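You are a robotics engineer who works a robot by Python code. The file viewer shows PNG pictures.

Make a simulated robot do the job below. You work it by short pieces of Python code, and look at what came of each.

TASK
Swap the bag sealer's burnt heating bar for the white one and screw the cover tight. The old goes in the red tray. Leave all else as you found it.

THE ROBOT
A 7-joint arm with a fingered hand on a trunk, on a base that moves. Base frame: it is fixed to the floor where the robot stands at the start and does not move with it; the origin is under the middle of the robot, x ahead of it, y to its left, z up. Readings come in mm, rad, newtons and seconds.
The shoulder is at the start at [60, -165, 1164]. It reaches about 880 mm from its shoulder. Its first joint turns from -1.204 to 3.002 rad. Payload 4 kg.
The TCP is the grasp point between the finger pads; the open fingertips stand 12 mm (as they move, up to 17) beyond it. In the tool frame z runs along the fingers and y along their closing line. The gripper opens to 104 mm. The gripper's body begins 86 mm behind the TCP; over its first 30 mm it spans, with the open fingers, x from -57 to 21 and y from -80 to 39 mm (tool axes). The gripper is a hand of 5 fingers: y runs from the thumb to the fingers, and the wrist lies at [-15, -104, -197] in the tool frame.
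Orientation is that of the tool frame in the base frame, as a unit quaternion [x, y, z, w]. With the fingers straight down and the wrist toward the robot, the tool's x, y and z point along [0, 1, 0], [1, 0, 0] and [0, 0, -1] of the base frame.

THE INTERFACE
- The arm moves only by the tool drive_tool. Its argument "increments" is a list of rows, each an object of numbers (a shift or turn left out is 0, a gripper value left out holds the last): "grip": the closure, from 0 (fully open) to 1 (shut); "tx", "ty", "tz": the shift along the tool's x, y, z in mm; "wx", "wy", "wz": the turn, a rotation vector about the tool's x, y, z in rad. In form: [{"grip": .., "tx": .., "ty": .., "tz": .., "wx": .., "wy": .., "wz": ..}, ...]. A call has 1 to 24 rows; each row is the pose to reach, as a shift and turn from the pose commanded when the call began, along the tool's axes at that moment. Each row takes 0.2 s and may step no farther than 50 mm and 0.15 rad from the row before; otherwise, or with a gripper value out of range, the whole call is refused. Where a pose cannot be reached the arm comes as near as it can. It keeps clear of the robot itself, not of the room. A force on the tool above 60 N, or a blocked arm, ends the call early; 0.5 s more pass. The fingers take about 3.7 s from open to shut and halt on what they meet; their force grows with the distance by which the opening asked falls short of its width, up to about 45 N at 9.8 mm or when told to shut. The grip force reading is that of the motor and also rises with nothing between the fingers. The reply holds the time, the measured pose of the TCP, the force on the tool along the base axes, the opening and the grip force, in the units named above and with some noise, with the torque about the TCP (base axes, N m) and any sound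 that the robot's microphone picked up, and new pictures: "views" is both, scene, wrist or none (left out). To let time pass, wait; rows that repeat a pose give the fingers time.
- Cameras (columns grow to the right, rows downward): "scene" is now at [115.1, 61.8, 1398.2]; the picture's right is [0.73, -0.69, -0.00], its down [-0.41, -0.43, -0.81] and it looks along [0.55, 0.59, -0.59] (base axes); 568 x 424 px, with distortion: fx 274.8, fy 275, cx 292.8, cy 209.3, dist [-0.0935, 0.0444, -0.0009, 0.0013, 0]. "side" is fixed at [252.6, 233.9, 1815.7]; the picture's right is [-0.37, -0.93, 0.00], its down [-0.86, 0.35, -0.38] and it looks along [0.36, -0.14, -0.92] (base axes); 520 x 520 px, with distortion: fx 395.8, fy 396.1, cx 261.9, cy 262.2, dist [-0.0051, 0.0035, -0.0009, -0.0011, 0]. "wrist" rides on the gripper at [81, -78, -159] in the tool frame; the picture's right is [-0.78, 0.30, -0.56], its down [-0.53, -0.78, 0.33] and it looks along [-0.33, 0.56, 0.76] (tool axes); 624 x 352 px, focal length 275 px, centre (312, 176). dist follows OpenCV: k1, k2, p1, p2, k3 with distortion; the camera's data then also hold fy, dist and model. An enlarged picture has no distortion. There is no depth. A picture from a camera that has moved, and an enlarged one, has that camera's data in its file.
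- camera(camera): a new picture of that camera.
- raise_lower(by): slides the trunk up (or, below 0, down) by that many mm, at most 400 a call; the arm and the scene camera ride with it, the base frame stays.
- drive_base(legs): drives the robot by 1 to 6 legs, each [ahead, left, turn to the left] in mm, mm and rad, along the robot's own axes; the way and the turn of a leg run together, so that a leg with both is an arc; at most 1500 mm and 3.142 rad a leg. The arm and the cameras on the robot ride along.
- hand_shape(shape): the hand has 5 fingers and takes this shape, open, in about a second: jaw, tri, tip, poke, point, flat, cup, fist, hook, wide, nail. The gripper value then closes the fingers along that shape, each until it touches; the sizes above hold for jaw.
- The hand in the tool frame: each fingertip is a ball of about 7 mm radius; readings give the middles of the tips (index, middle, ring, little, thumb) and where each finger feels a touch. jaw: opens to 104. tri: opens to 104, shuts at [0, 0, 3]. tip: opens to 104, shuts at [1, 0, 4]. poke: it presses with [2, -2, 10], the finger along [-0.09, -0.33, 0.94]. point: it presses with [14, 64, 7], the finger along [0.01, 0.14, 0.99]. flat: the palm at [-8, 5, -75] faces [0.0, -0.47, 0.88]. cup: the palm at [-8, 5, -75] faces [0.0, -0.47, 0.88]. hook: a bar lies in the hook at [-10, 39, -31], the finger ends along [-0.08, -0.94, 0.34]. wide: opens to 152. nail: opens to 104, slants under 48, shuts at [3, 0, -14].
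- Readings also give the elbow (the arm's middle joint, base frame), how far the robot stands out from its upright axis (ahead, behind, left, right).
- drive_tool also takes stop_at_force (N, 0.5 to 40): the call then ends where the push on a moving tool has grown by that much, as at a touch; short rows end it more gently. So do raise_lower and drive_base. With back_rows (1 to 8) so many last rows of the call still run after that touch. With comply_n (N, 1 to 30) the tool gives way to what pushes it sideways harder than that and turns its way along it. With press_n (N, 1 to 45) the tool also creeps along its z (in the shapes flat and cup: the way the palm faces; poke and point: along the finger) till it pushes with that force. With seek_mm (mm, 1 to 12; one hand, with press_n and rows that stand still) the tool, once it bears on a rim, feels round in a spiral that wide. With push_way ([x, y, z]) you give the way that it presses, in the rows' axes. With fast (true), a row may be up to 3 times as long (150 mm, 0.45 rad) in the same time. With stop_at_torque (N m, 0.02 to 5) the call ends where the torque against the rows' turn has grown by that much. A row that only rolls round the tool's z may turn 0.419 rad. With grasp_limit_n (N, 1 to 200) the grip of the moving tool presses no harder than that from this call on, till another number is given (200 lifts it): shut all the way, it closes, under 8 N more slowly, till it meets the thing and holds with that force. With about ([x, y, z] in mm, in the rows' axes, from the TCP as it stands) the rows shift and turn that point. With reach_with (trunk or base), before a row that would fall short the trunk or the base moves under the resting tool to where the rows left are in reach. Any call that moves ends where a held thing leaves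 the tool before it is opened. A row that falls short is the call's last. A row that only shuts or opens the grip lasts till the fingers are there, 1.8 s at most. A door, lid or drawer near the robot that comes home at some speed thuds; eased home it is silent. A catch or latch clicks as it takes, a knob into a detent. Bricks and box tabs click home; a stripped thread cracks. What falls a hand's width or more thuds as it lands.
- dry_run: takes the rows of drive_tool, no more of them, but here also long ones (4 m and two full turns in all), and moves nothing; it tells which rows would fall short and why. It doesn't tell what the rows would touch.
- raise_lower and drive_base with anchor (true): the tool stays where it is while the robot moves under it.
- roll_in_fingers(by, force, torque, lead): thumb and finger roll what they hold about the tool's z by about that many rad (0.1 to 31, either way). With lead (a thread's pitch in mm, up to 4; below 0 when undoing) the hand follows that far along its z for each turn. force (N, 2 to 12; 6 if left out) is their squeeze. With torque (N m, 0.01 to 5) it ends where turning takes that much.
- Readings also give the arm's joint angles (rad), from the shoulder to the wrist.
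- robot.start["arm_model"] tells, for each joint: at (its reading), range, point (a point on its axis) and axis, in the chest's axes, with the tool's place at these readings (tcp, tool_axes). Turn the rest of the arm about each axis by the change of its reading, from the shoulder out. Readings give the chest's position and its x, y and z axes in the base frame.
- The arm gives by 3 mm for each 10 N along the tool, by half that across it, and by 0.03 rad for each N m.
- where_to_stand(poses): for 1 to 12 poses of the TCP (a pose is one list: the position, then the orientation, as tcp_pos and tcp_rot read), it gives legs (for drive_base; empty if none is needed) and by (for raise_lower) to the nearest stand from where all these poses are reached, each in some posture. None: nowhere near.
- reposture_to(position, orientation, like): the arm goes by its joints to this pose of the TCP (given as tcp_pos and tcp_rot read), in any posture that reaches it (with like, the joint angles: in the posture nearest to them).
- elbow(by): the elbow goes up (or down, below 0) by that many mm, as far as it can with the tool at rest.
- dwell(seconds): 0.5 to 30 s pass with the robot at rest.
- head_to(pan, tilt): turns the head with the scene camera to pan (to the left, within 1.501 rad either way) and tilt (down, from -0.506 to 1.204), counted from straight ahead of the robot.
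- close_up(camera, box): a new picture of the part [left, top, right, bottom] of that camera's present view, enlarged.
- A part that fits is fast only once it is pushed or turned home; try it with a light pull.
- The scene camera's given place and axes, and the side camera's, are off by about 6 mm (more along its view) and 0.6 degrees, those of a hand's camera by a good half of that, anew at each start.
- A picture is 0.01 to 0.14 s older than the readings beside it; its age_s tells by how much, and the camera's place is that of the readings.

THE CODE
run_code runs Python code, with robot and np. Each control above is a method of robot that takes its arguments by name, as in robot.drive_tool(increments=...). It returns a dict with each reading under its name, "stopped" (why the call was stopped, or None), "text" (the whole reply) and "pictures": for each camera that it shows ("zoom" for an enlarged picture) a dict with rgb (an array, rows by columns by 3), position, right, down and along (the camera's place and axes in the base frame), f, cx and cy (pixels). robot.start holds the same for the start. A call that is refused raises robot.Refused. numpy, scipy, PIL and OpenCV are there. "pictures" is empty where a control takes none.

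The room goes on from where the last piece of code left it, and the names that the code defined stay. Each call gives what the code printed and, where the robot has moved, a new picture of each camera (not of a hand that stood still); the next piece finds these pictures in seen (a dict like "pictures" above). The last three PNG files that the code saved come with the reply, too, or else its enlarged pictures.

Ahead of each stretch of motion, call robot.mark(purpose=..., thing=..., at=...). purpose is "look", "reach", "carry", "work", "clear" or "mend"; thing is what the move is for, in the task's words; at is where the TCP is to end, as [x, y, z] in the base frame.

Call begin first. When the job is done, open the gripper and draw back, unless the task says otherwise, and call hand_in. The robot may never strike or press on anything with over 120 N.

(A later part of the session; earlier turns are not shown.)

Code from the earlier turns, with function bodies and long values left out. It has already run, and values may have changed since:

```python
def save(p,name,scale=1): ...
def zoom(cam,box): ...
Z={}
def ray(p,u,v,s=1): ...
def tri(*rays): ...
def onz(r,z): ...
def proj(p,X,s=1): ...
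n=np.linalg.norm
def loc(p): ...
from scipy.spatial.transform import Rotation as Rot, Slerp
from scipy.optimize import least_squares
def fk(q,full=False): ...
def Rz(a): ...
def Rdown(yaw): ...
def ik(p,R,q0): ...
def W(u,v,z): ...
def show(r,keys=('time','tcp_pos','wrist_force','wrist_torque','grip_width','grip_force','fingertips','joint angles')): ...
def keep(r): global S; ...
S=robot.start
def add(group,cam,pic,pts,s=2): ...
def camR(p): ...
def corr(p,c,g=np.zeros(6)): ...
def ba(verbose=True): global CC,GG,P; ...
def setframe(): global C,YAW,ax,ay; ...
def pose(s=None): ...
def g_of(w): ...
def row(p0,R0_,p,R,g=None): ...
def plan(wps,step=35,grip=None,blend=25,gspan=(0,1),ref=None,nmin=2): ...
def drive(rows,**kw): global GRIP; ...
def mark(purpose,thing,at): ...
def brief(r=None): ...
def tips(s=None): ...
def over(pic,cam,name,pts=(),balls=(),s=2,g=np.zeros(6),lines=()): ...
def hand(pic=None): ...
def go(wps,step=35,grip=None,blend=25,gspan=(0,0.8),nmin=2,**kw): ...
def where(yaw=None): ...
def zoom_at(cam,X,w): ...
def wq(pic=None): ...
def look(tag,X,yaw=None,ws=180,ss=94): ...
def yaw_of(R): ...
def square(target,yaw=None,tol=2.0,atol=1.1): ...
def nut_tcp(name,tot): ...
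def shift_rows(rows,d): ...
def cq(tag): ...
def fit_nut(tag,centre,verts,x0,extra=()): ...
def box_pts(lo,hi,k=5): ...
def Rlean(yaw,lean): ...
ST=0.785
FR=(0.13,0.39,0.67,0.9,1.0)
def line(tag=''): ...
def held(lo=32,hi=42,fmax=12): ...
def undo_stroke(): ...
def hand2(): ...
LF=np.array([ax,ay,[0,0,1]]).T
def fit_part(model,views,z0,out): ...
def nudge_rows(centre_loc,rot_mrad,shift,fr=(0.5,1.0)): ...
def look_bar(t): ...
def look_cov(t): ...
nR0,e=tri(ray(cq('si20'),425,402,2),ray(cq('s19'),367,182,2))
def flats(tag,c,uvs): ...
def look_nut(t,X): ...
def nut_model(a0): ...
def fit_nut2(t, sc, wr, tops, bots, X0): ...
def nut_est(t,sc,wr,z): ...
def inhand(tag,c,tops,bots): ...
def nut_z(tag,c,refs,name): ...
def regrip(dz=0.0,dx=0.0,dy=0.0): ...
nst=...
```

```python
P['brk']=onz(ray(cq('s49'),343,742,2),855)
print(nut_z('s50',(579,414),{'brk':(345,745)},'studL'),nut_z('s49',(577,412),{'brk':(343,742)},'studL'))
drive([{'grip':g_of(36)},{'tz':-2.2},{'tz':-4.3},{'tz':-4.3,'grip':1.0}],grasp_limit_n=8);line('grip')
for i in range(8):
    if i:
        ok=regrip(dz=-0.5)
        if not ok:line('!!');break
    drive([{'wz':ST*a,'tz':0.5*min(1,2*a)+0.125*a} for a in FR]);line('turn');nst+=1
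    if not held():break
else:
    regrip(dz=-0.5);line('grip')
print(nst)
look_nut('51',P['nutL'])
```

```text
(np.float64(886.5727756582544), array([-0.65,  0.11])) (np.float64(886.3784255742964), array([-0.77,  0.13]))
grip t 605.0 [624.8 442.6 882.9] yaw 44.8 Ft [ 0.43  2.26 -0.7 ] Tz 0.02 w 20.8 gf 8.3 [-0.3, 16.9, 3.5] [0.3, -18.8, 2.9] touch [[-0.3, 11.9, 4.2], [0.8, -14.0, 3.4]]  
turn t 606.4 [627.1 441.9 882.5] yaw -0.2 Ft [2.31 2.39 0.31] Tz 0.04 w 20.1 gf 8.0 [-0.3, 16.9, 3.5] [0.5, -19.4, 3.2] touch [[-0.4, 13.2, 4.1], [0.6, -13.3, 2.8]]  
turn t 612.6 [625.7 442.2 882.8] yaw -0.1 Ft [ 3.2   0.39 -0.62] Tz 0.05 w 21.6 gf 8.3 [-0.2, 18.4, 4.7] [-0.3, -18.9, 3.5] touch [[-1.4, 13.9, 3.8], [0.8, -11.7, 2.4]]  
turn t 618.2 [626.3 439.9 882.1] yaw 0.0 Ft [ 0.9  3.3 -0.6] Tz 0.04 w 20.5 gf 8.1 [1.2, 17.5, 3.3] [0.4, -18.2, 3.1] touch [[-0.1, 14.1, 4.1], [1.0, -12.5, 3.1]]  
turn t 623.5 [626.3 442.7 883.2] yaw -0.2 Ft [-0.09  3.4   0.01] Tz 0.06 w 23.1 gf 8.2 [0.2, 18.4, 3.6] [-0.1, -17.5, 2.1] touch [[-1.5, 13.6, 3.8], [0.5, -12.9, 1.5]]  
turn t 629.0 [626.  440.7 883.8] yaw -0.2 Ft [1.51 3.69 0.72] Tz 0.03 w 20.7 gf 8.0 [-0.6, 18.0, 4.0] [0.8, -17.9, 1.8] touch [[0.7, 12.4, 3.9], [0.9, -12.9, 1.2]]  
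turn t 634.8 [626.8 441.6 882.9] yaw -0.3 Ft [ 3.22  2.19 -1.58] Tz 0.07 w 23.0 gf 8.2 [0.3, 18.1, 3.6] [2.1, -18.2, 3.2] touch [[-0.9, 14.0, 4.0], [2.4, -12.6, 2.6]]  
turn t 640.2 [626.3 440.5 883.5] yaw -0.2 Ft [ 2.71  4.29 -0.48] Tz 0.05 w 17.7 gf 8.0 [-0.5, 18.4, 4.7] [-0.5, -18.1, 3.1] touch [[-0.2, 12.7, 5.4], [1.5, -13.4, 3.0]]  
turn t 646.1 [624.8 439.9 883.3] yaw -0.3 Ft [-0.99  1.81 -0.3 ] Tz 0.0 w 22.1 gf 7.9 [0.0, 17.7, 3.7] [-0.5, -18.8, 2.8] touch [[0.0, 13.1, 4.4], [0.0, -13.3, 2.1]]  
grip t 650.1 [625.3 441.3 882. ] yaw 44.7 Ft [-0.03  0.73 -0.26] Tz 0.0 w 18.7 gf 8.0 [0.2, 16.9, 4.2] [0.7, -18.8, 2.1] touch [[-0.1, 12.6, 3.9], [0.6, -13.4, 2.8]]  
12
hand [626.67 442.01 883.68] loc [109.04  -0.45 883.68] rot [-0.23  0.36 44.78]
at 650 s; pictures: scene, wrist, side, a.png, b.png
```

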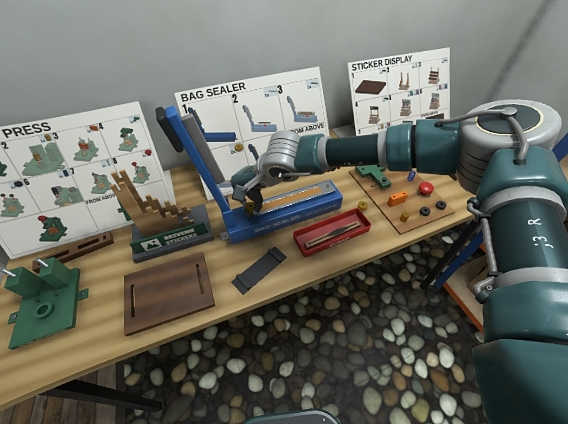

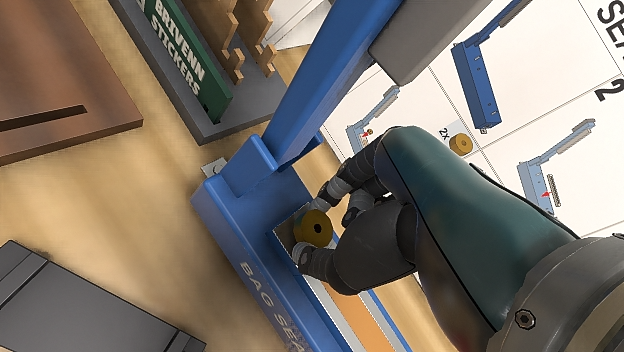

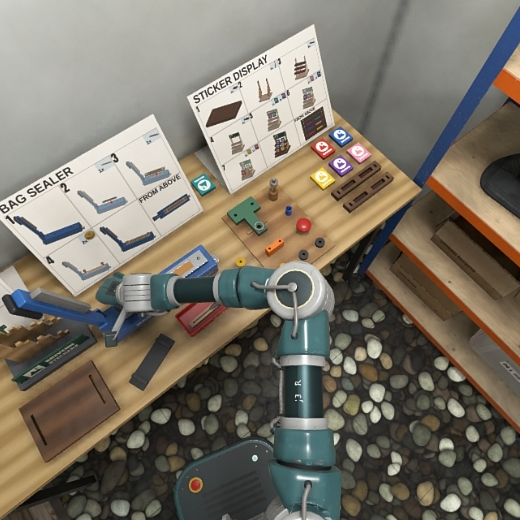

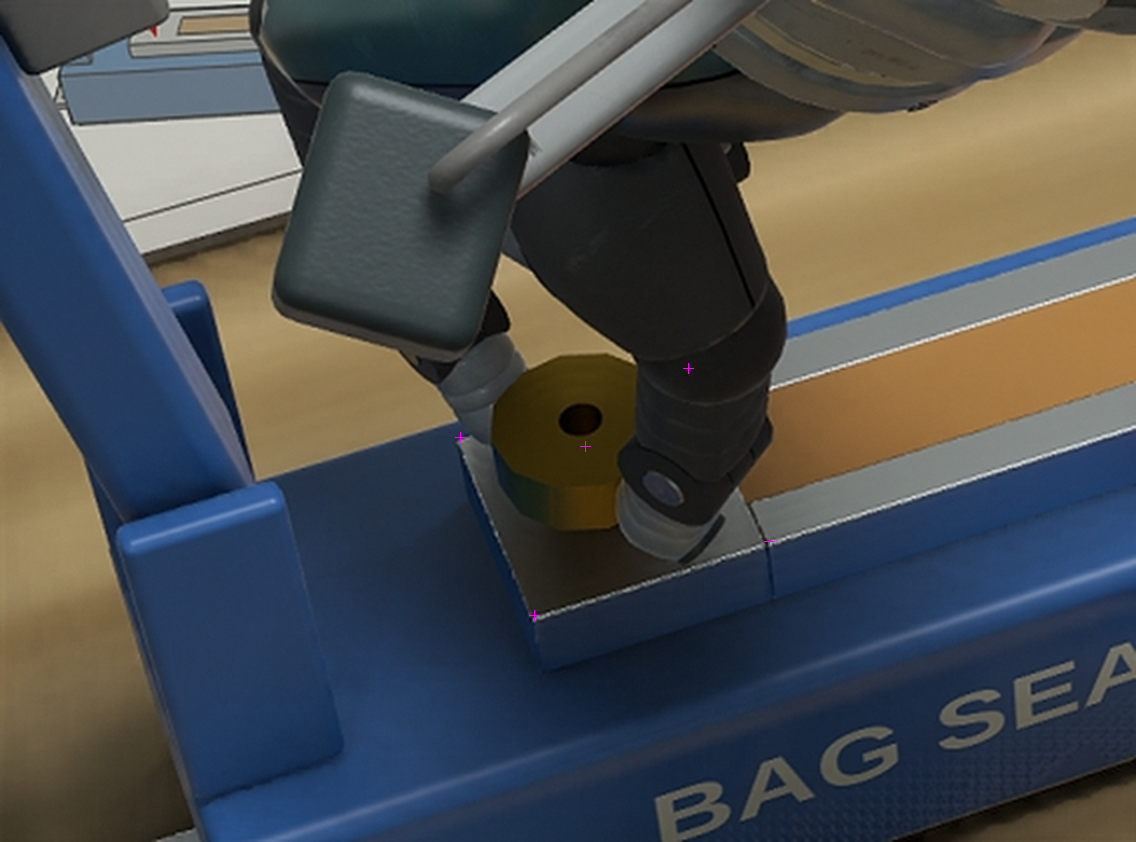

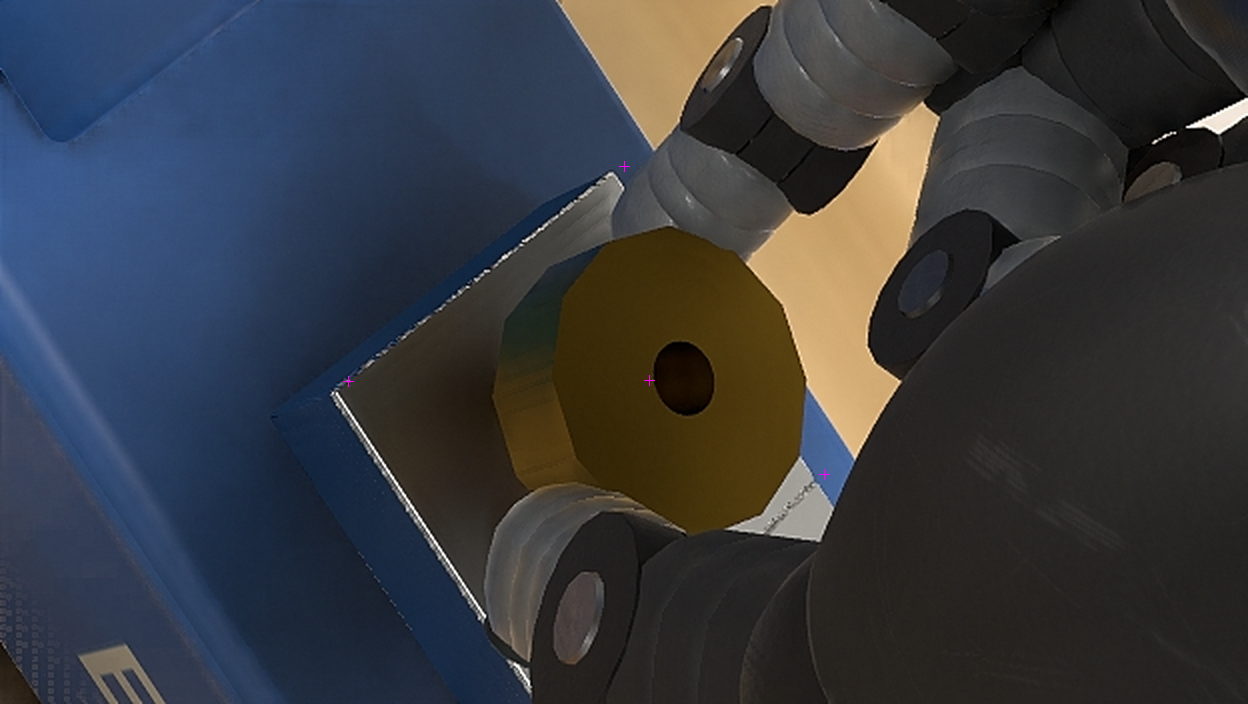

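```python
print(nut_z('s51',(580,420),{'brk':(341,746)},'studL'))
zcmd=883.0
def run_down(nmax):
    global nst,zcmd
    for i in range(nmax):
        dz=0.1 if zcmd>880.3 else 0.0;zcmd-=dz
        drive([{'wz':ST*a,'tz':dz*a} for a in FR],stop_at_torque=0.12);nst+=1;line(str(nst))
        if not held() or S['wrist_torque'][2]>0.13:return False
        if not regrip():line('!!');return False
    return True
print(run_down(20),S['joint angles'])
look_nut('52',P['nutL'])
```

```text
(np.float64(883.9305168957734), array([ 1.1 , -0.18]))
13 t 651.6 [627.4 440.8 883. ] yaw 0.0 Ft [ 2.4  3.5 -1.3] Tz 0.04 w 18.5 gf 7.6 [0.2, 16.9, 4.2] [0.3, -18.2, 2.6] touch [[-0.4, 13.4, 4.6], [1.5, -13.1, 2.6]]  
14 t 658.1 [625.4 441.6 883.2] yaw -0.3 Ft [ 2.    0.39 -0.31] Tz 0.05 w 22.9 gf 7.7 [0.7, 19.1, 3.7] [0.3, -18.2, 2.6] touch [[-0.4, 14.0, 4.6], [0.2, -11.5, 2.8]]  
15 t 663.6 [625.3 440.9 883.2] yaw -0.3 Ft [2.41 1.99 0.5 ] Tz 0.02 w 22.4 gf 8.2 [-0.1, 18.7, 4.0] [-0.1, -18.2, 3.1] touch [[-0.3, 14.2, 3.5], [0.6, -11.9, 3.0]]  
16 t 669.3 [625.6 442.2 883. ] yaw -0.3 Ft [ 0.61  2.3  -0.11] Tz 0.03 w 23.9 gf 7.8 [1.1, 18.6, 4.0] [0.3, -18.5, 1.9] touch [[0.9, 13.6, 4.2], [0.9, -12.4, 2.5]]  
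17 t 674.7 [626.1 440.5 881.8] yaw -0.3 Ft [ 2.62  2.69 -0.19] Tz 0.01 w 19.3 gf 7.8 [0.2, 17.8, 4.1] [0.6, -18.2, 2.6] touch [[0.3, 12.8, 4.2], [1.0, -12.8, 3.3]]  
18 t 680.2 [626.3 439.8 882.5] yaw -0.2 Ft [ 0.41  2.1  -0.1 ] Tz 0.0 w 21.7 gf 7.9 [0.7, 17.6, 3.8] [-0.2, -17.5, 3.4] touch [[0.2, 13.7, 3.8], [0.7, -12.3, 2.3]]  
19 t 685.6 [626.4 441.2 882. ] yaw 0.2 Ft [ 2.19  3.51 -0.61] Tz 0.05 w 20.3 gf 8.1 [0.6, 16.6, 4.3] [0.0, -18.4, 3.1] touch [[0.4, 13.8, 4.1], [1.3, -13.0, 2.6]]  
20 t 691.8 [625.5 440.8 882.4] yaw -0.2 Ft [ 1.91  2.99 -0.32] Tz 0.01 w 23.0 gf 8.0 [0.2, 17.4, 4.0] [-0.2, -18.6, 2.2] touch [[0.1, 14.0, 4.6], [0.9, -12.0, 1.6]]  
21 t 697.1 [625.8 440.1 881.6] yaw -0.3 Ft [ 2.41  2.89 -0.5 ] Tz 0.07 w 19.9 gf 8.1 [0.2, 17.3, 4.2] [0.9, -18.5, 3.2] touch [[0.0, 13.3, 4.6], [1.0, -12.9, 2.6]]  
22 t 702.5 [625.9 441.4 882.1] yaw 0.2 Ft [ 2.59  2.21 -0.41] Tz -0.01 w 23.0 gf 7.6 [0.4, 17.7, 4.1] [-0.3, -18.7, 1.9] touch [[0.5, 14.1, 4.3], [0.4, -12.0, 2.1]]  
23 t 708.0 [627.  440.5 881.9] yaw 0.0 Ft [ 1.6  0.4 -0. ] Tz 0.08 w 20.3 gf 8.3 [0.4, 17.7, 4.1] [0.2, -18.1, 2.7] touch [[0.2, 12.8, 3.9], [1.0, -13.2, 2.4]]  
24 t 713.6 [626.1 441.5 881.4] yaw 0.0 Ft [1.5 1.3 0.7] Tz 0.03 w 24.5 gf 8.2 [0.5, 19.7, 2.6] [0.2, -18.1, 2.7] touch [[-0.8, 14.5, 3.0], [0.7, -11.6, 3.0]]  
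25 t 719.0 [626.1 441.6 881.2] yaw 0.2 Ft [1.  0.9 0.3] Tz 0.05 w 23.5 gf 7.8 [1.2, 17.7, 4.2] [-0.2, -17.6, 2.7] touch [[1.0, 13.1, 4.3], [0.9, -13.2, 3.0]]  
26 t 724.5 [626.4 439.8 882.5] yaw -0.1 Ft [ 0.6  3.1 -0.2] Tz 0.0 w 20.4 gf 8.2 [0.1, 17.8, 4.3] [1.2, -17.5, 3.2] touch [[-0.3, 13.9, 3.7], [0.9, -13.5, 3.9]]  
27 t 730.1 [625.6 441.1 880.7] yaw -0.0 Ft [0.6  1.3  0.19] Tz 0.04 w 24.5 gf 8.2 [0.1, 17.8, 4.3] [-1.3, -18.0, 1.4] touch [[0.3, 14.0, 3.8], [-0.1, -11.5, 1.3]]  
28 t 735.6 [627.2 441.2 882.3] yaw 0.0 Ft [ 1.8   1.7  -0.11] Tz 0.01 w 20.7 gf 8.1 [0.7, 17.6, 4.4] [0.6, -17.8, 2.9] touch [[0.6, 12.5, 4.1], [0.8, -12.9, 3.4]]  
29 t 741.4 [625.5 440.9 881.7] yaw -0.2 Ft [2.11 2.19 0.09] Tz 0.0 w 23.5 gf 8.0 [0.4, 19.0, 3.2] [0.1, -16.2, 3.0] touch [[-1.2, 15.1, 4.6], [0.3, -10.7, 2.9]]  
30 t 746.9 [625.1 440.4 881.9] yaw -0.2 Ft [1.81 3.49 0.  ] Tz 0.03 w 22.8 gf 8.3 [0.7, 17.6, 4.2] [-0.4, -18.2, 1.6] touch [[-0.2, 14.5, 4.5], [0.2, -12.4, 1.9]]  
!! t 751.3 [626.8 439.5 880.7] yaw 44.8 Ft [-0.65  0.69 -0.12] Tz -0.06 w 25.2 gf 7.9 [-1.1, 21.5, 4.3] [0.1, -18.8, 2.8] touch [[1.9, 23.4, 11.6], [0.9, -14.0, 4.2]] stopped in row 8: the held thing left the tool; the commanded pose is now the measured one 
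False [1.805, 0.408, -2.182, 1.616, -1.766, 0.471, -2.529]
hand [628.01 442.55 879.03] loc [109.18   0.99 879.03] rot [-0.21  0.09 45.05]
at 754 s; pictures: scene, wrist, side, a.png, b.png
```

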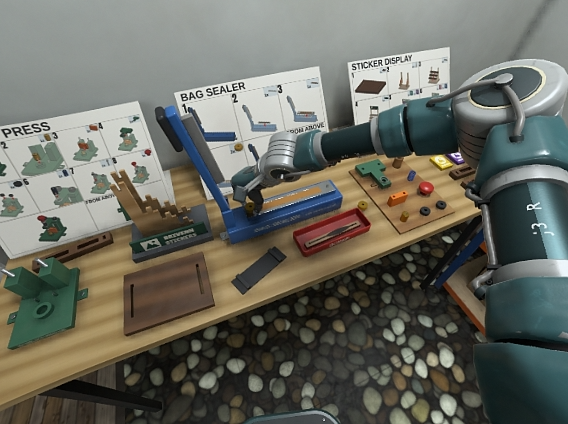

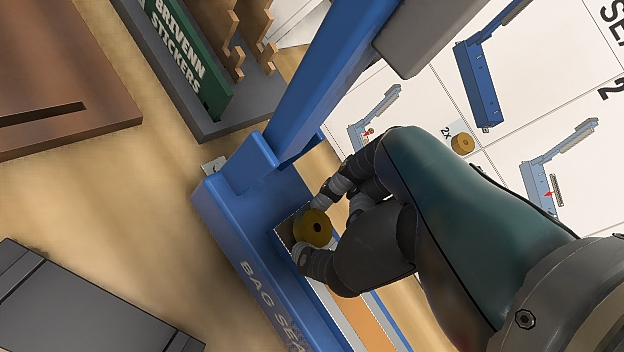

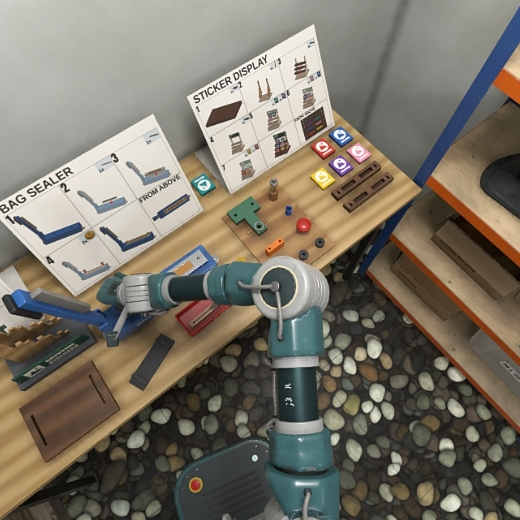

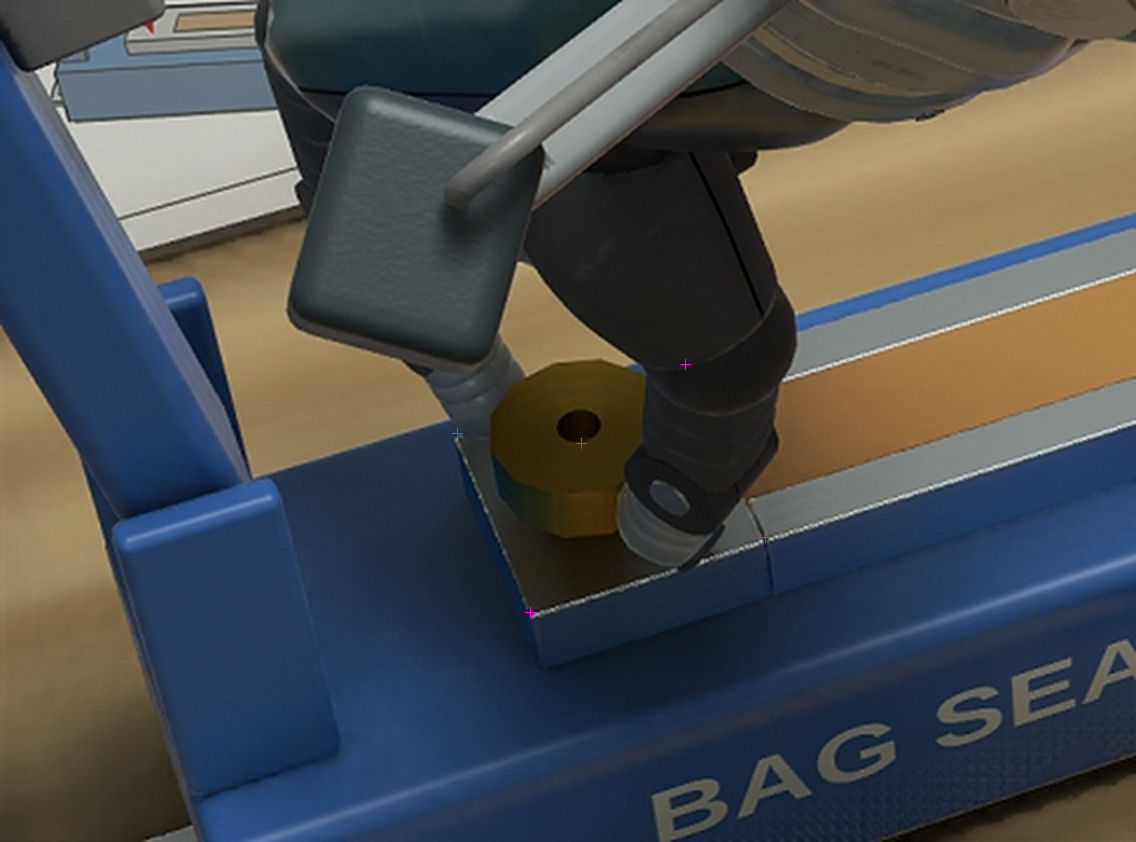

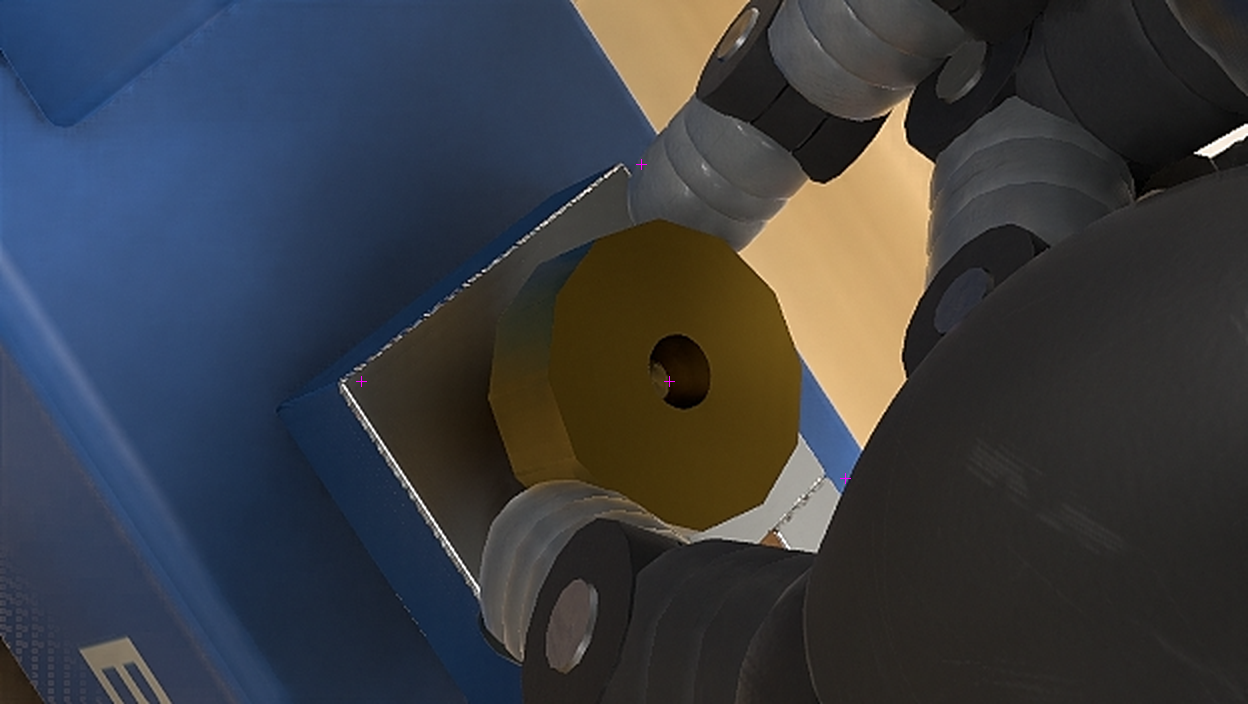

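```python
drive([{'grip':g_of(35)},{'tz':-1.3},{'tz':-1.3,'grip':1.0}],grasp_limit_n=8);line('grip');where(0)
zcmd=880
print(run_down(16),S['joint angles'])
look_nut('53',P['nutL'])
```

```text
grip t 758.3 [626.9 440.2 881.3] yaw 45.1 Ft [ 0.85 -0.57 -0.5 ] Tz 0.03 w 22.7 gf 8.2 [1.2, 16.5, 4.5] [0.1, -18.8, 2.8] touch [[0.4, 13.4, 4.4], [1.1, -13.2, 3.5]]  
hand [628.24 440.27 880.35] loc [106.92   0.57 880.35] rot [-0.14  0.34 45.14]
31 t 759.7 [626.2 440.4 881.1] yaw -0.2 Ft [0.01 1.   0.4 ] Tz 0.04 w 21.8 gf 7.6 [-0.2, 18.3, 4.0] [-0.3, -17.7, 3.1] touch [[-1.5, 13.7, 4.0], [-0.5, -13.6, 3.2]]  
32 t 765.1 [626.4 441.5 881.9] yaw 0.0 Ft [ 0.1  2.5 -0.1] Tz -0.01 w 21.2 gf 8.2 [-0.5, 16.5, 4.1] [-0.5, -19.1, 3.3] touch [[-0.7, 12.7, 4.3], [1.5, -12.8, 2.2]]  
33 t 770.6 [626.9 441.6 881.8] yaw 0.0 Ft [0.6  2.8  0.01] Tz 0.02 w 20.7 gf 7.9 [-0.6, 17.3, 4.2] [-0.7, -19.1, 3.3] touch [[-0.5, 12.9, 3.7], [0.3, -13.8, 3.4]]  
34 t 776.7 [625.4 444.9 882.5] yaw 0.3 Ft [ 6.18  3.54 -0.27] Tz 0.08 w 22.9 gf 8.3 [1.6, 17.1, 3.8] [0.4, -17.8, 2.1] touch [[-1.8, 12.5, 4.5], [-0.8, -11.6, 1.9]]  
35 t 782.7 [627.2 441.  880.9] yaw 8.6 Ft [-1.3   0.61 -0.5 ] Tz 0.16 w 21.7 gf 8.3 [0.5, 16.7, 3.6] [-2.7, -18.9, 3.3] touch [[-0.5, 12.9, 4.3], [-2.1, -14.4, 4.0]] stopped in row 5: the torque grew by the amount asked; the commanded pose is now the measured one 
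False [1.763, 0.335, -2.098, 1.695, -2.183, 0.935, -1.599]
hand [630.04 441.21 881.45] loc [107.31   2.56 881.45] rot [ 0.09 -0.28  8.75]
at 783 s; pictures: scene, wrist, side, a.png, b.png
```

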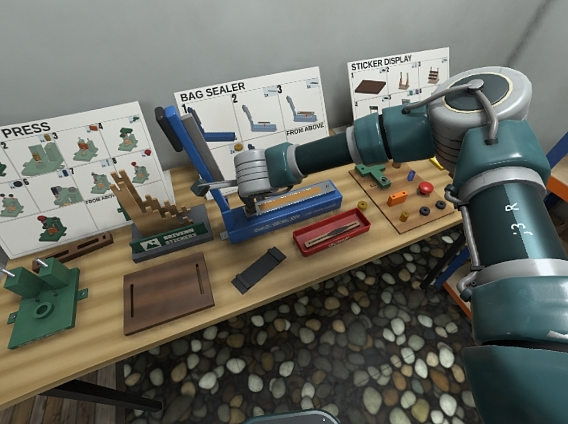

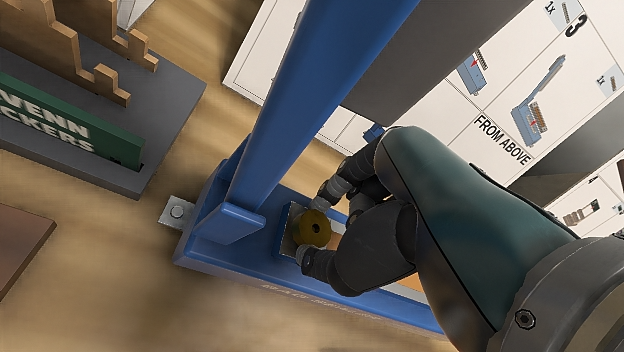

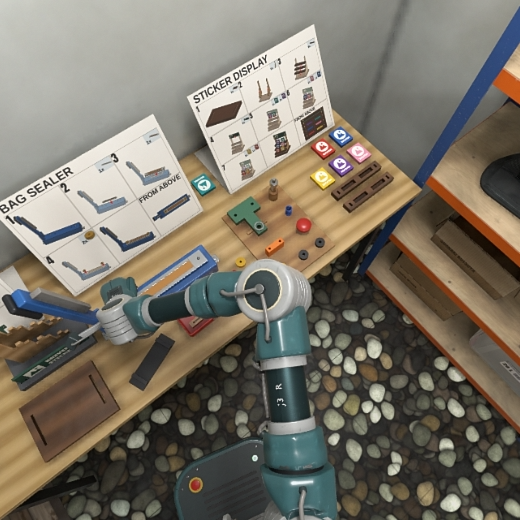

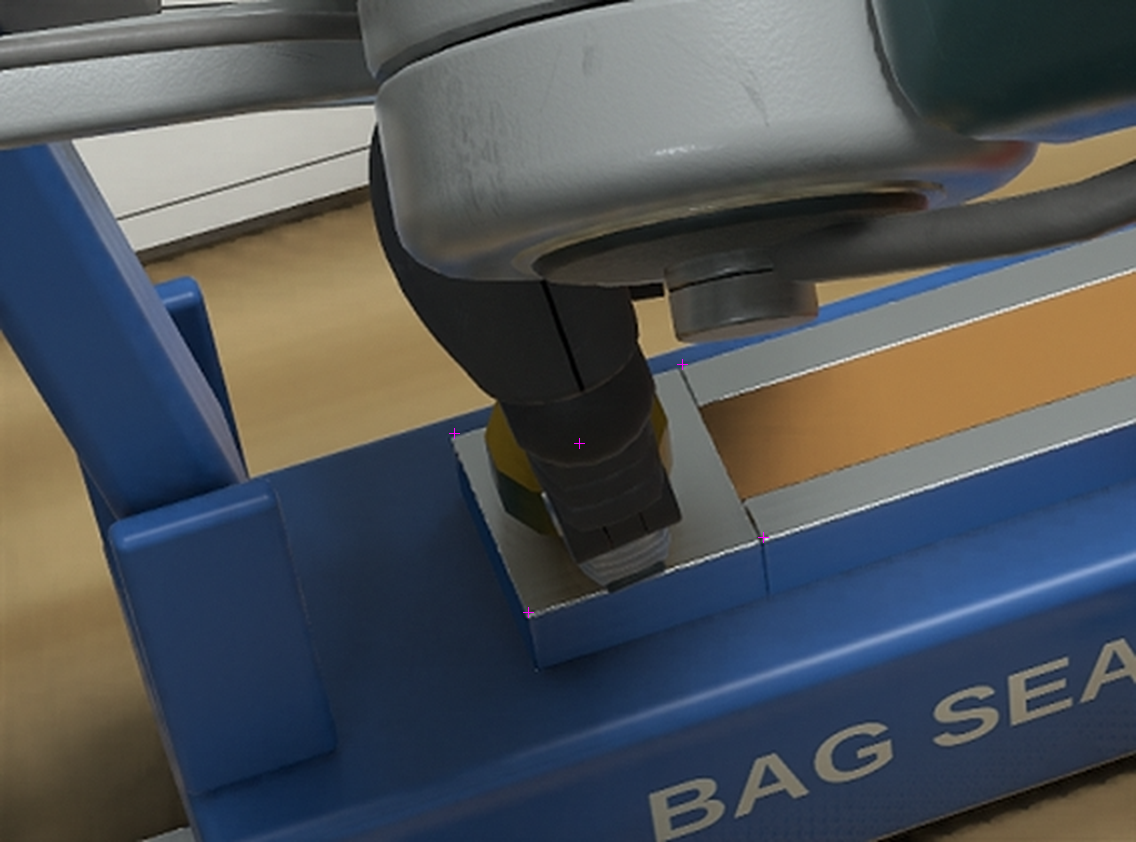

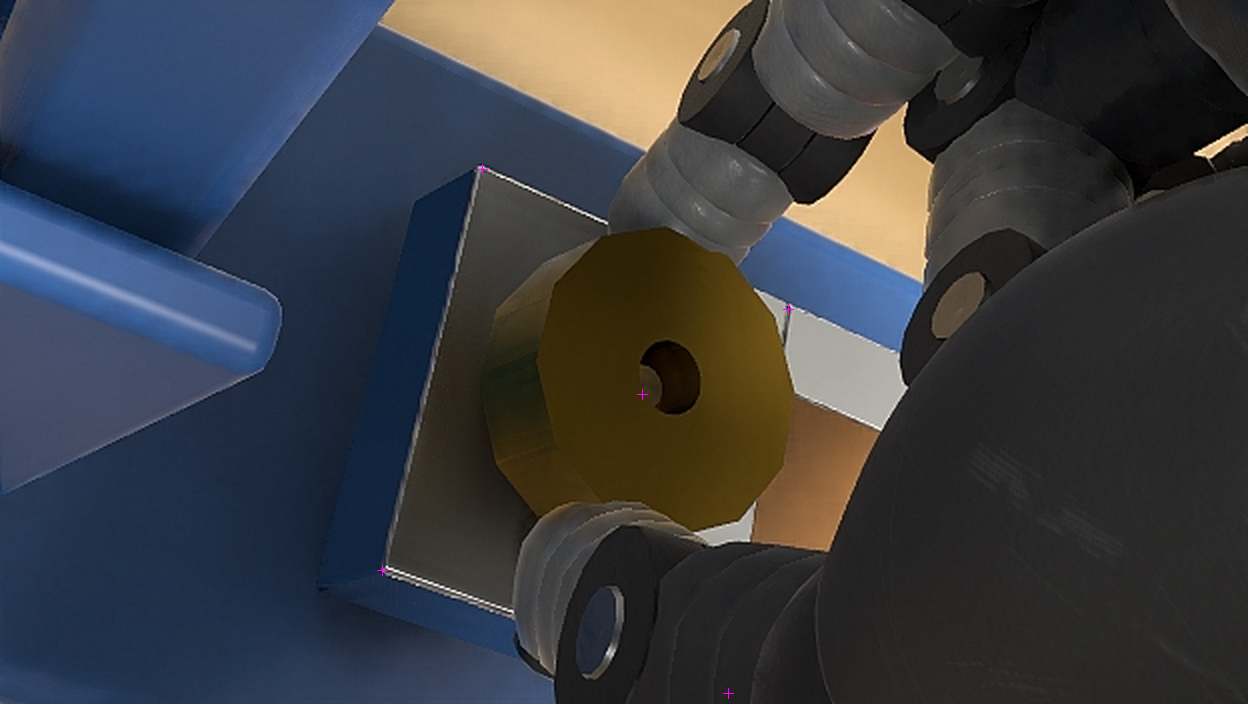

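```python
from scipy.ndimage import map_coordinates, gaussian_filter
def nut_phase(pic,ztool=-1.5):
    q=wq(pic);im=pic['rgb'].astype(float);ratio=gaussian_filter(im[...,2],0.7)/(gaussian_filter(im[...,0],0.7)+1)
    th=np.radians(np.arange(125,245,1.0));rs=np.arange(9,19,0.05);E=[]
    for a in th:
        X=np.c_[rs*np.cos(a),rs*np.sin(a),np.full(len(rs),ztool)];d=X-q['position'];z=d@q['along']
        v=map_coordinates(ratio,[q['cy']+q['f']*(d@q['down'])/z,q['cx']+q['f']*(d@q['right'])/z],order=1)
        i=np.argmax(v>np.median(v[:30])+0.13);E.append(X[i,:2])
    E=np.array(E)
    def f(x):
        d=E-x[:2];a=np.arctan2(d[:,1],d[:,0]);return np.r_[n(d,axis=1)*np.cos((a-x[2])%(np.pi/6)-np.pi/12)-x[3],(x[3]-13.5)*0.5]
    s=min((least_squares(f,[0,0,a,13.5],loss='soft_l1',f_scale=0.1) for a in (0,0.13,0.26,0.39)),key=lambda s:s.cost)
    ph=np.degrees(s.x[2])%30;yaw=yaw_of(hand(pic)[1])
    return dict(tool=round(ph,1),world=round((yaw-ph)%30,1),c=s.x[:2].round(1),yaw=round(yaw,1),rms=round(float(np.median(abs(s.fun))),2))
for t in ['w13','w14','w52','w53','w3']: print(t,nut_phase(Z[t]))
print(nut_z('w53',(670,377),{'covBL':(480,166),'covFL':(384,568),'seamLB':(789,304)},'studL'),nut_z('w13',(629,362),{'covBL':(441,182),'covFL':(403,556),'seamLB':(718,262)},'studL'))
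```

```text
w13 {'tool': np.float64(13.7), 'world': np.float64(16.3), 'c': array([-1. , -0.7]), 'yaw': np.float64(0.0), 'rms': 0.08}
w14 {'tool': np.float64(14.7), 'world': np.float64(0.5), 'c': array([-0.2, -0.3]), 'yaw': np.float64(45.2), 'rms': 0.05}
w52 {'tool': np.float64(0.3), 'world': np.float64(14.7), 'c': array([ 0.4, -0.9]), 'yaw': np.float64(45.0), 'rms': 0.06}
w53 {'tool': np.float64(8.3), 'world': np.float64(0.5), 'c': array([-0.1, -2. ]), 'yaw': np.float64(8.7), 'rms': 0.08}
w3 {'tool': np.float64(16.0), 'world': np.float64(15.8), 'c': array([ 1. , -2.3]), 'yaw': np.float64(1.8), 'rms': 0.03}
(np.float64(883.2835795622885), array([1.39, 4.04])) (np.float64(882.453647436413), array([0.01, 0.03]))
at 783 s; pictures: none, as the robot has not moved
```

```python
p,R=hand2()
tgt=np.array([*P['studL'][:2],881.0])+LF@np.array([0,0.3,0])
d=R.T@(tgt-p);print(d)
a0=np.radians(45-yaw_of(R))
rows=[{'grip':g_of(36)}]+[{'wz':-a0*a,'tx':d[0]*a*.7,'ty':d[1]*a*.7} for a in FR]
rows+=[dict(rows[-1]),{**rows[-1],'grip':1.0}]
drive(rows,grasp_limit_n=11);line('grip');print(nut_phase(zoom('wrist',[230,180,390,270])))
drive([{'wz':0.045*i} for i in range(1,14)],stop_at_torque=0.22);line('turn')
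Z['w54']=zoom('wrist',[230,180,390,270]);print(nut_phase(Z['w54']));save(Z['w54'],'a.png',2)
```

```text
[ 0.41 -1.    0.17]
grip t 786.7 [626.3 441.1 880.8] yaw 44.6 Ft [ 0.44  0.69 -0.03] Tz 0.03 w 22.2 gf 5.7 [0.5, 16.7, 3.6] [0.6, -18.1, 2.9] touch [[-0.7, 12.7, 4.6], [-0.6, -13.8, 3.3]]  
{'tool': np.float64(13.3), 'world': np.float64(1.5), 'c': array([ 0.1, -1.8]), 'yaw': np.float64(44.7), 'rms': 0.05}
turn t 789.8 [626.3 442.4 882.6] yaw 11.4 Ft [1.11 3.59 0.02] Tz 0.19 w 20.2 gf 11.0 [0.2, 16.4, 3.8] [-2.5, -19.0, 2.1] touch [[0.3, 13.2, 3.6], [-2.3, -13.0, 1.7]]  
{'tool': np.float64(11.6), 'world': np.float64(0.0), 'c': array([-2.2, -1.2]), 'yaw': np.float64(11.6), 'rms': 0.1}
at 790 s; pictures: scene, wrist, side, a.png
```

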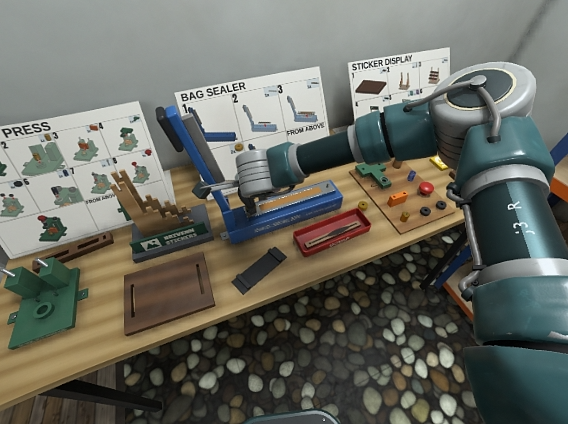

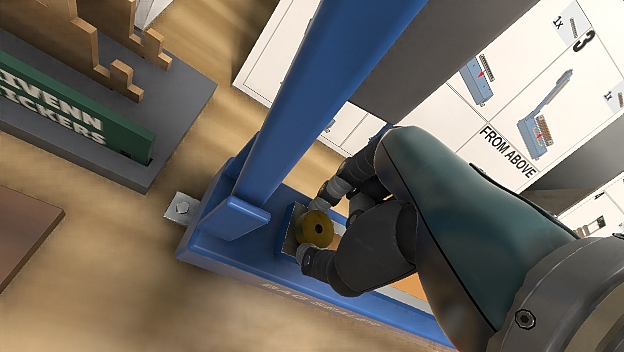

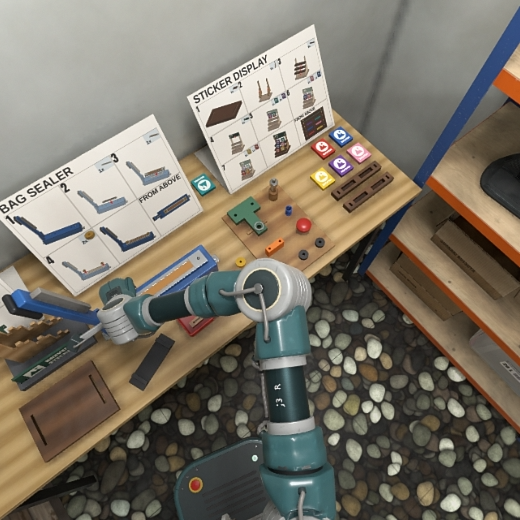

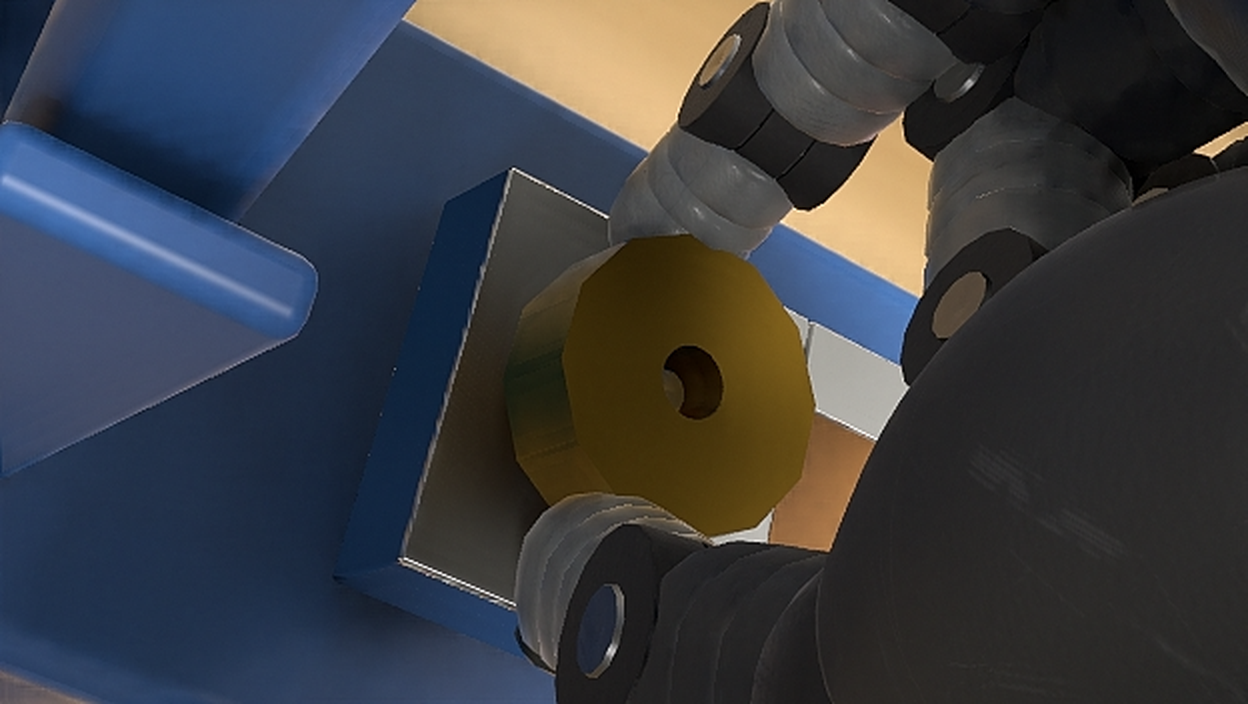

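```python
drive([{'wz':0.044*i} for i in (1,2,3,4)],stop_at_torque=0.12);line('turn')
Z['w55']=zoom('wrist',[230,180,390,270]);print(nut_phase(Z['w55']));save(Z['w55'],'a.png',2)
```

```text
turn t 790.9 [625.8 441.7 882. ] yaw 1.5 Ft [1.72 3.34 0.03] Tz 0.22 w 20.6 gf 11.3 [1.0, 16.7, 4.0] [-2.7, -19.7, 2.9] touch [[-1.3, 12.6, 3.2], [0.1, -14.2, 3.1]]  
{'tool': np.float64(6.2), 'world': np.float64(25.4), 'c': array([-1.4, -1.1]), 'yaw': np.float64(1.6), 'rms': 0.07}
at 791 s; pictures: scene, wrist, side, a.png
```

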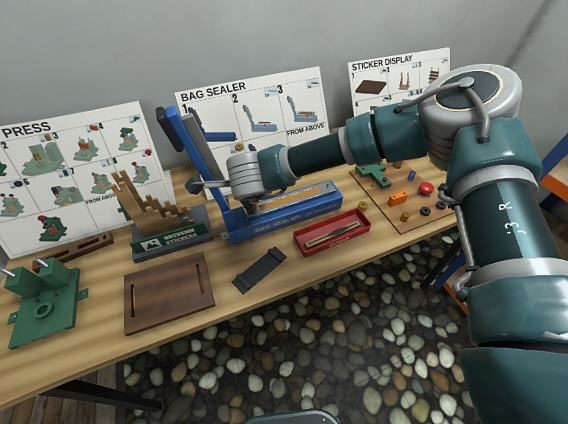

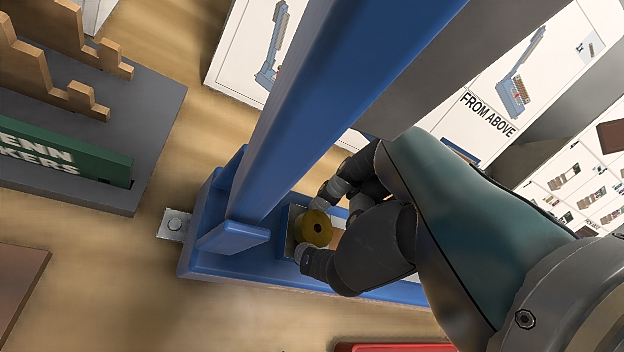

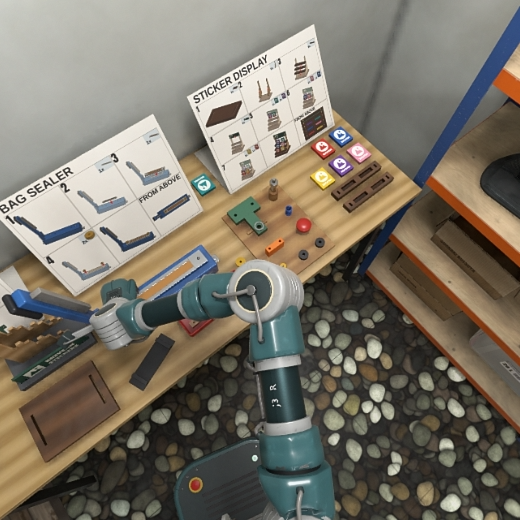

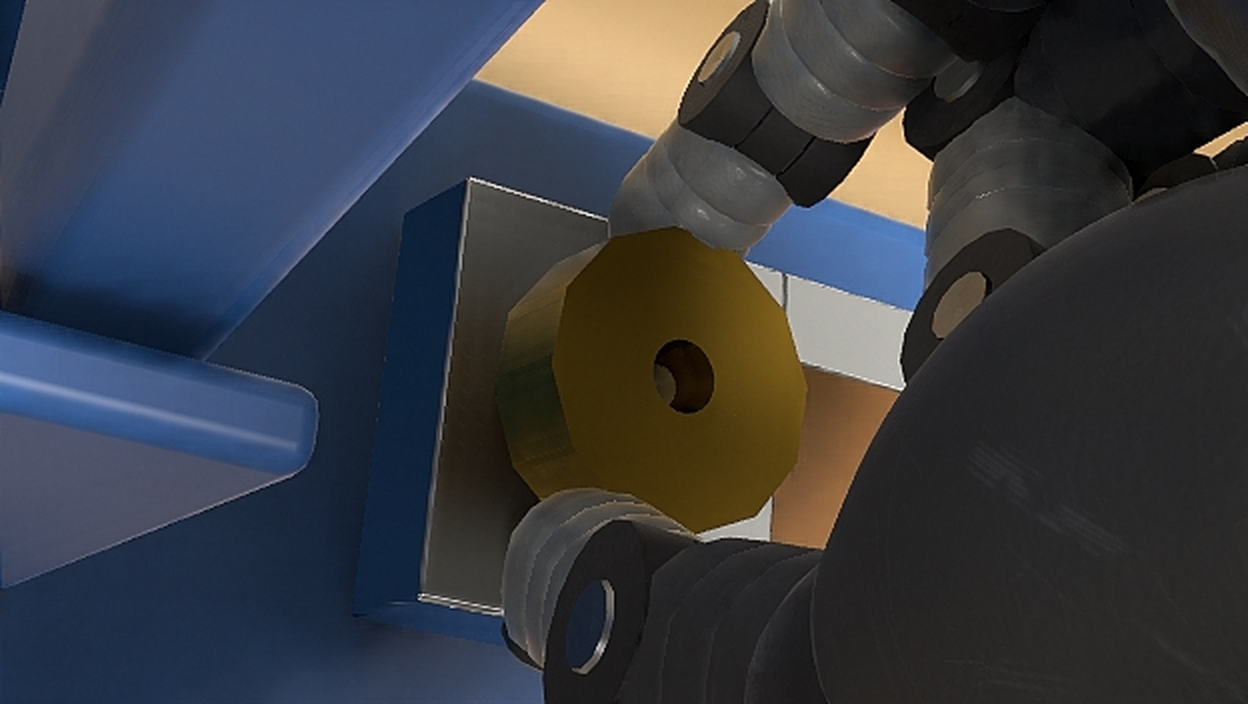

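```python
p,R=hand2()
a0=np.radians(41-yaw_of(R))
rows=[{'grip':g_of(36)}]+[{'wz':-a0*a} for a in FR]
rows+=[dict(rows[-1]),{**rows[-1],'grip':1.0},{**rows[-1],'grip':1.0}]
drive(rows,grasp_limit_n=17);line('grip');print(nut_phase(zoom('wrist',[230,180,390,270])))
drive([{'wz':0.042*i} for i in range(1,11)],stop_at_torque=0.31);line('turn')
Z['w56']=zoom('wrist',[230,180,390,270]);print(nut_phase(Z['w56']));save(Z['w56'],'a.png',2)
```

```text
grip t 795.2 [625.4 441.6 882.3] yaw 40.7 Ft [0.37 0.06 0.05] Tz 0.01 w 25.2 gf 7.7 [-0.5, 17.9, 3.4] [1.5, -20.0, 3.3] touch [[-2.3, 13.4, 3.0], [-1.5, -15.6, 2.5]]  
{'tool': np.float64(14.5), 'world': np.float64(26.3), 'c': array([-0.2, -2.2]), 'yaw': np.float64(40.8), 'rms': 0.04}
turn t 797.5 [625.7 441.5 881.6] yaw 16.7 Ft [-0.75  1.46 -1.99] Tz 0.1 w 21.3 gf 17.2 [-0.6, 16.5, 4.0] [-2.8, -17.5, 1.8] touch [[0.0, 13.0, 3.8], [-1.6, -13.1, 1.6]]  
{'tool': np.float64(22.0), 'world': np.float64(24.8), 'c': array([-1.1, -1.3]), 'yaw': np.float64(16.8), 'rms': 0.09}
at 798 s; pictures: scene, wrist, side, a.png
```

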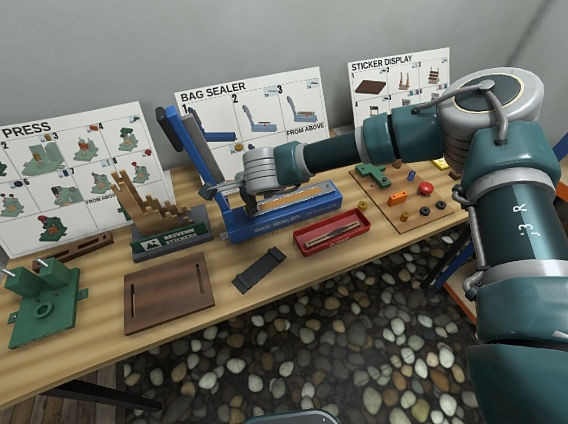

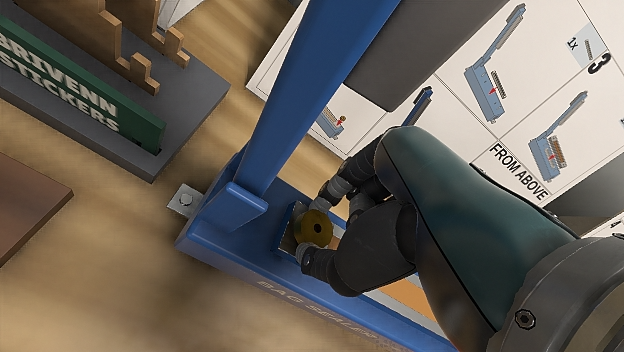

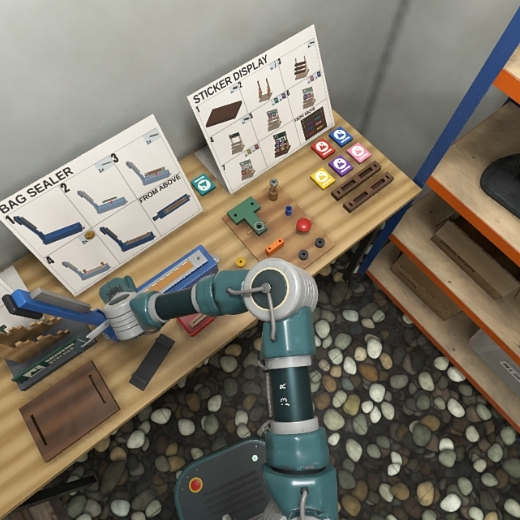

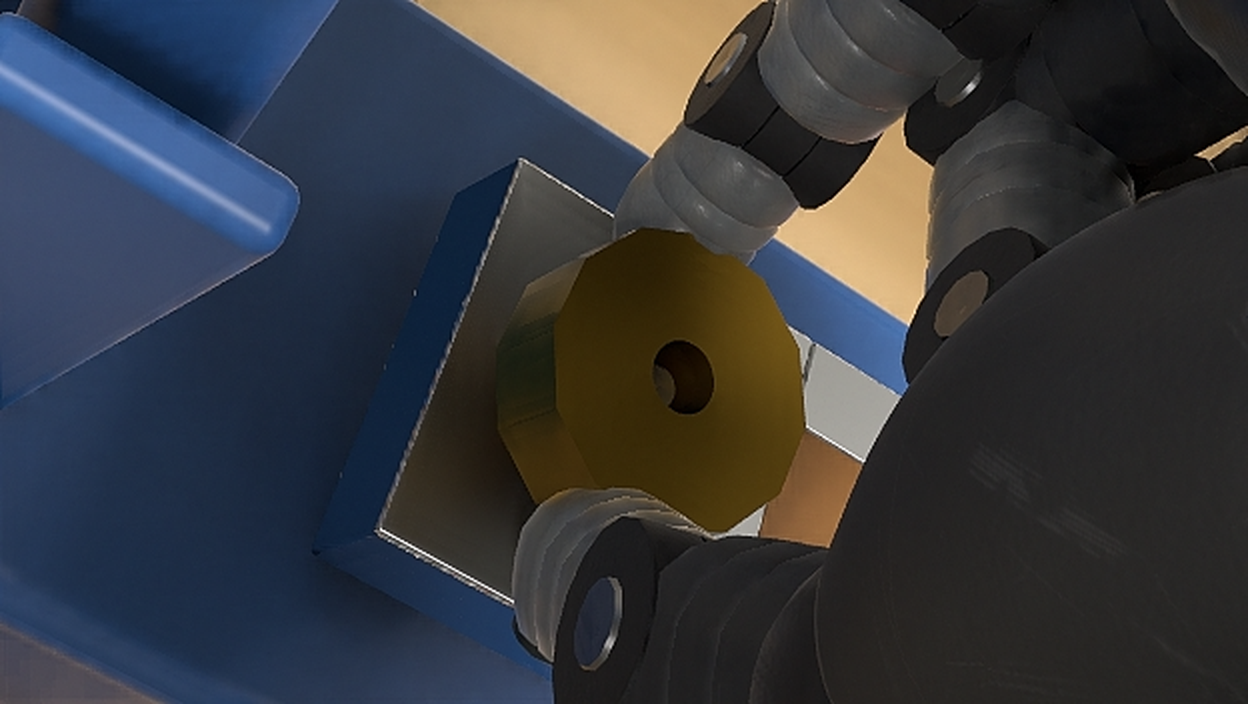

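```python
n=np.linalg.norm
Z['si57']=zoom_at('side',nR0,60);Z['s57']=zoom_at('scene',nR0,60)
over(Z['si57'],'side','a.png',[nR0]);over(Z['s57'],'scene','b.png',[nR0])
save(robot.camera(camera='side')['pictures']['side'],'c.png',2)
print(nR0,loc(nR0))
```

```text
[661.64 129.91 813.43] [-200.16  -55.47  813.43]
at 798 s; pictures: a.png, b.png, c.png
```

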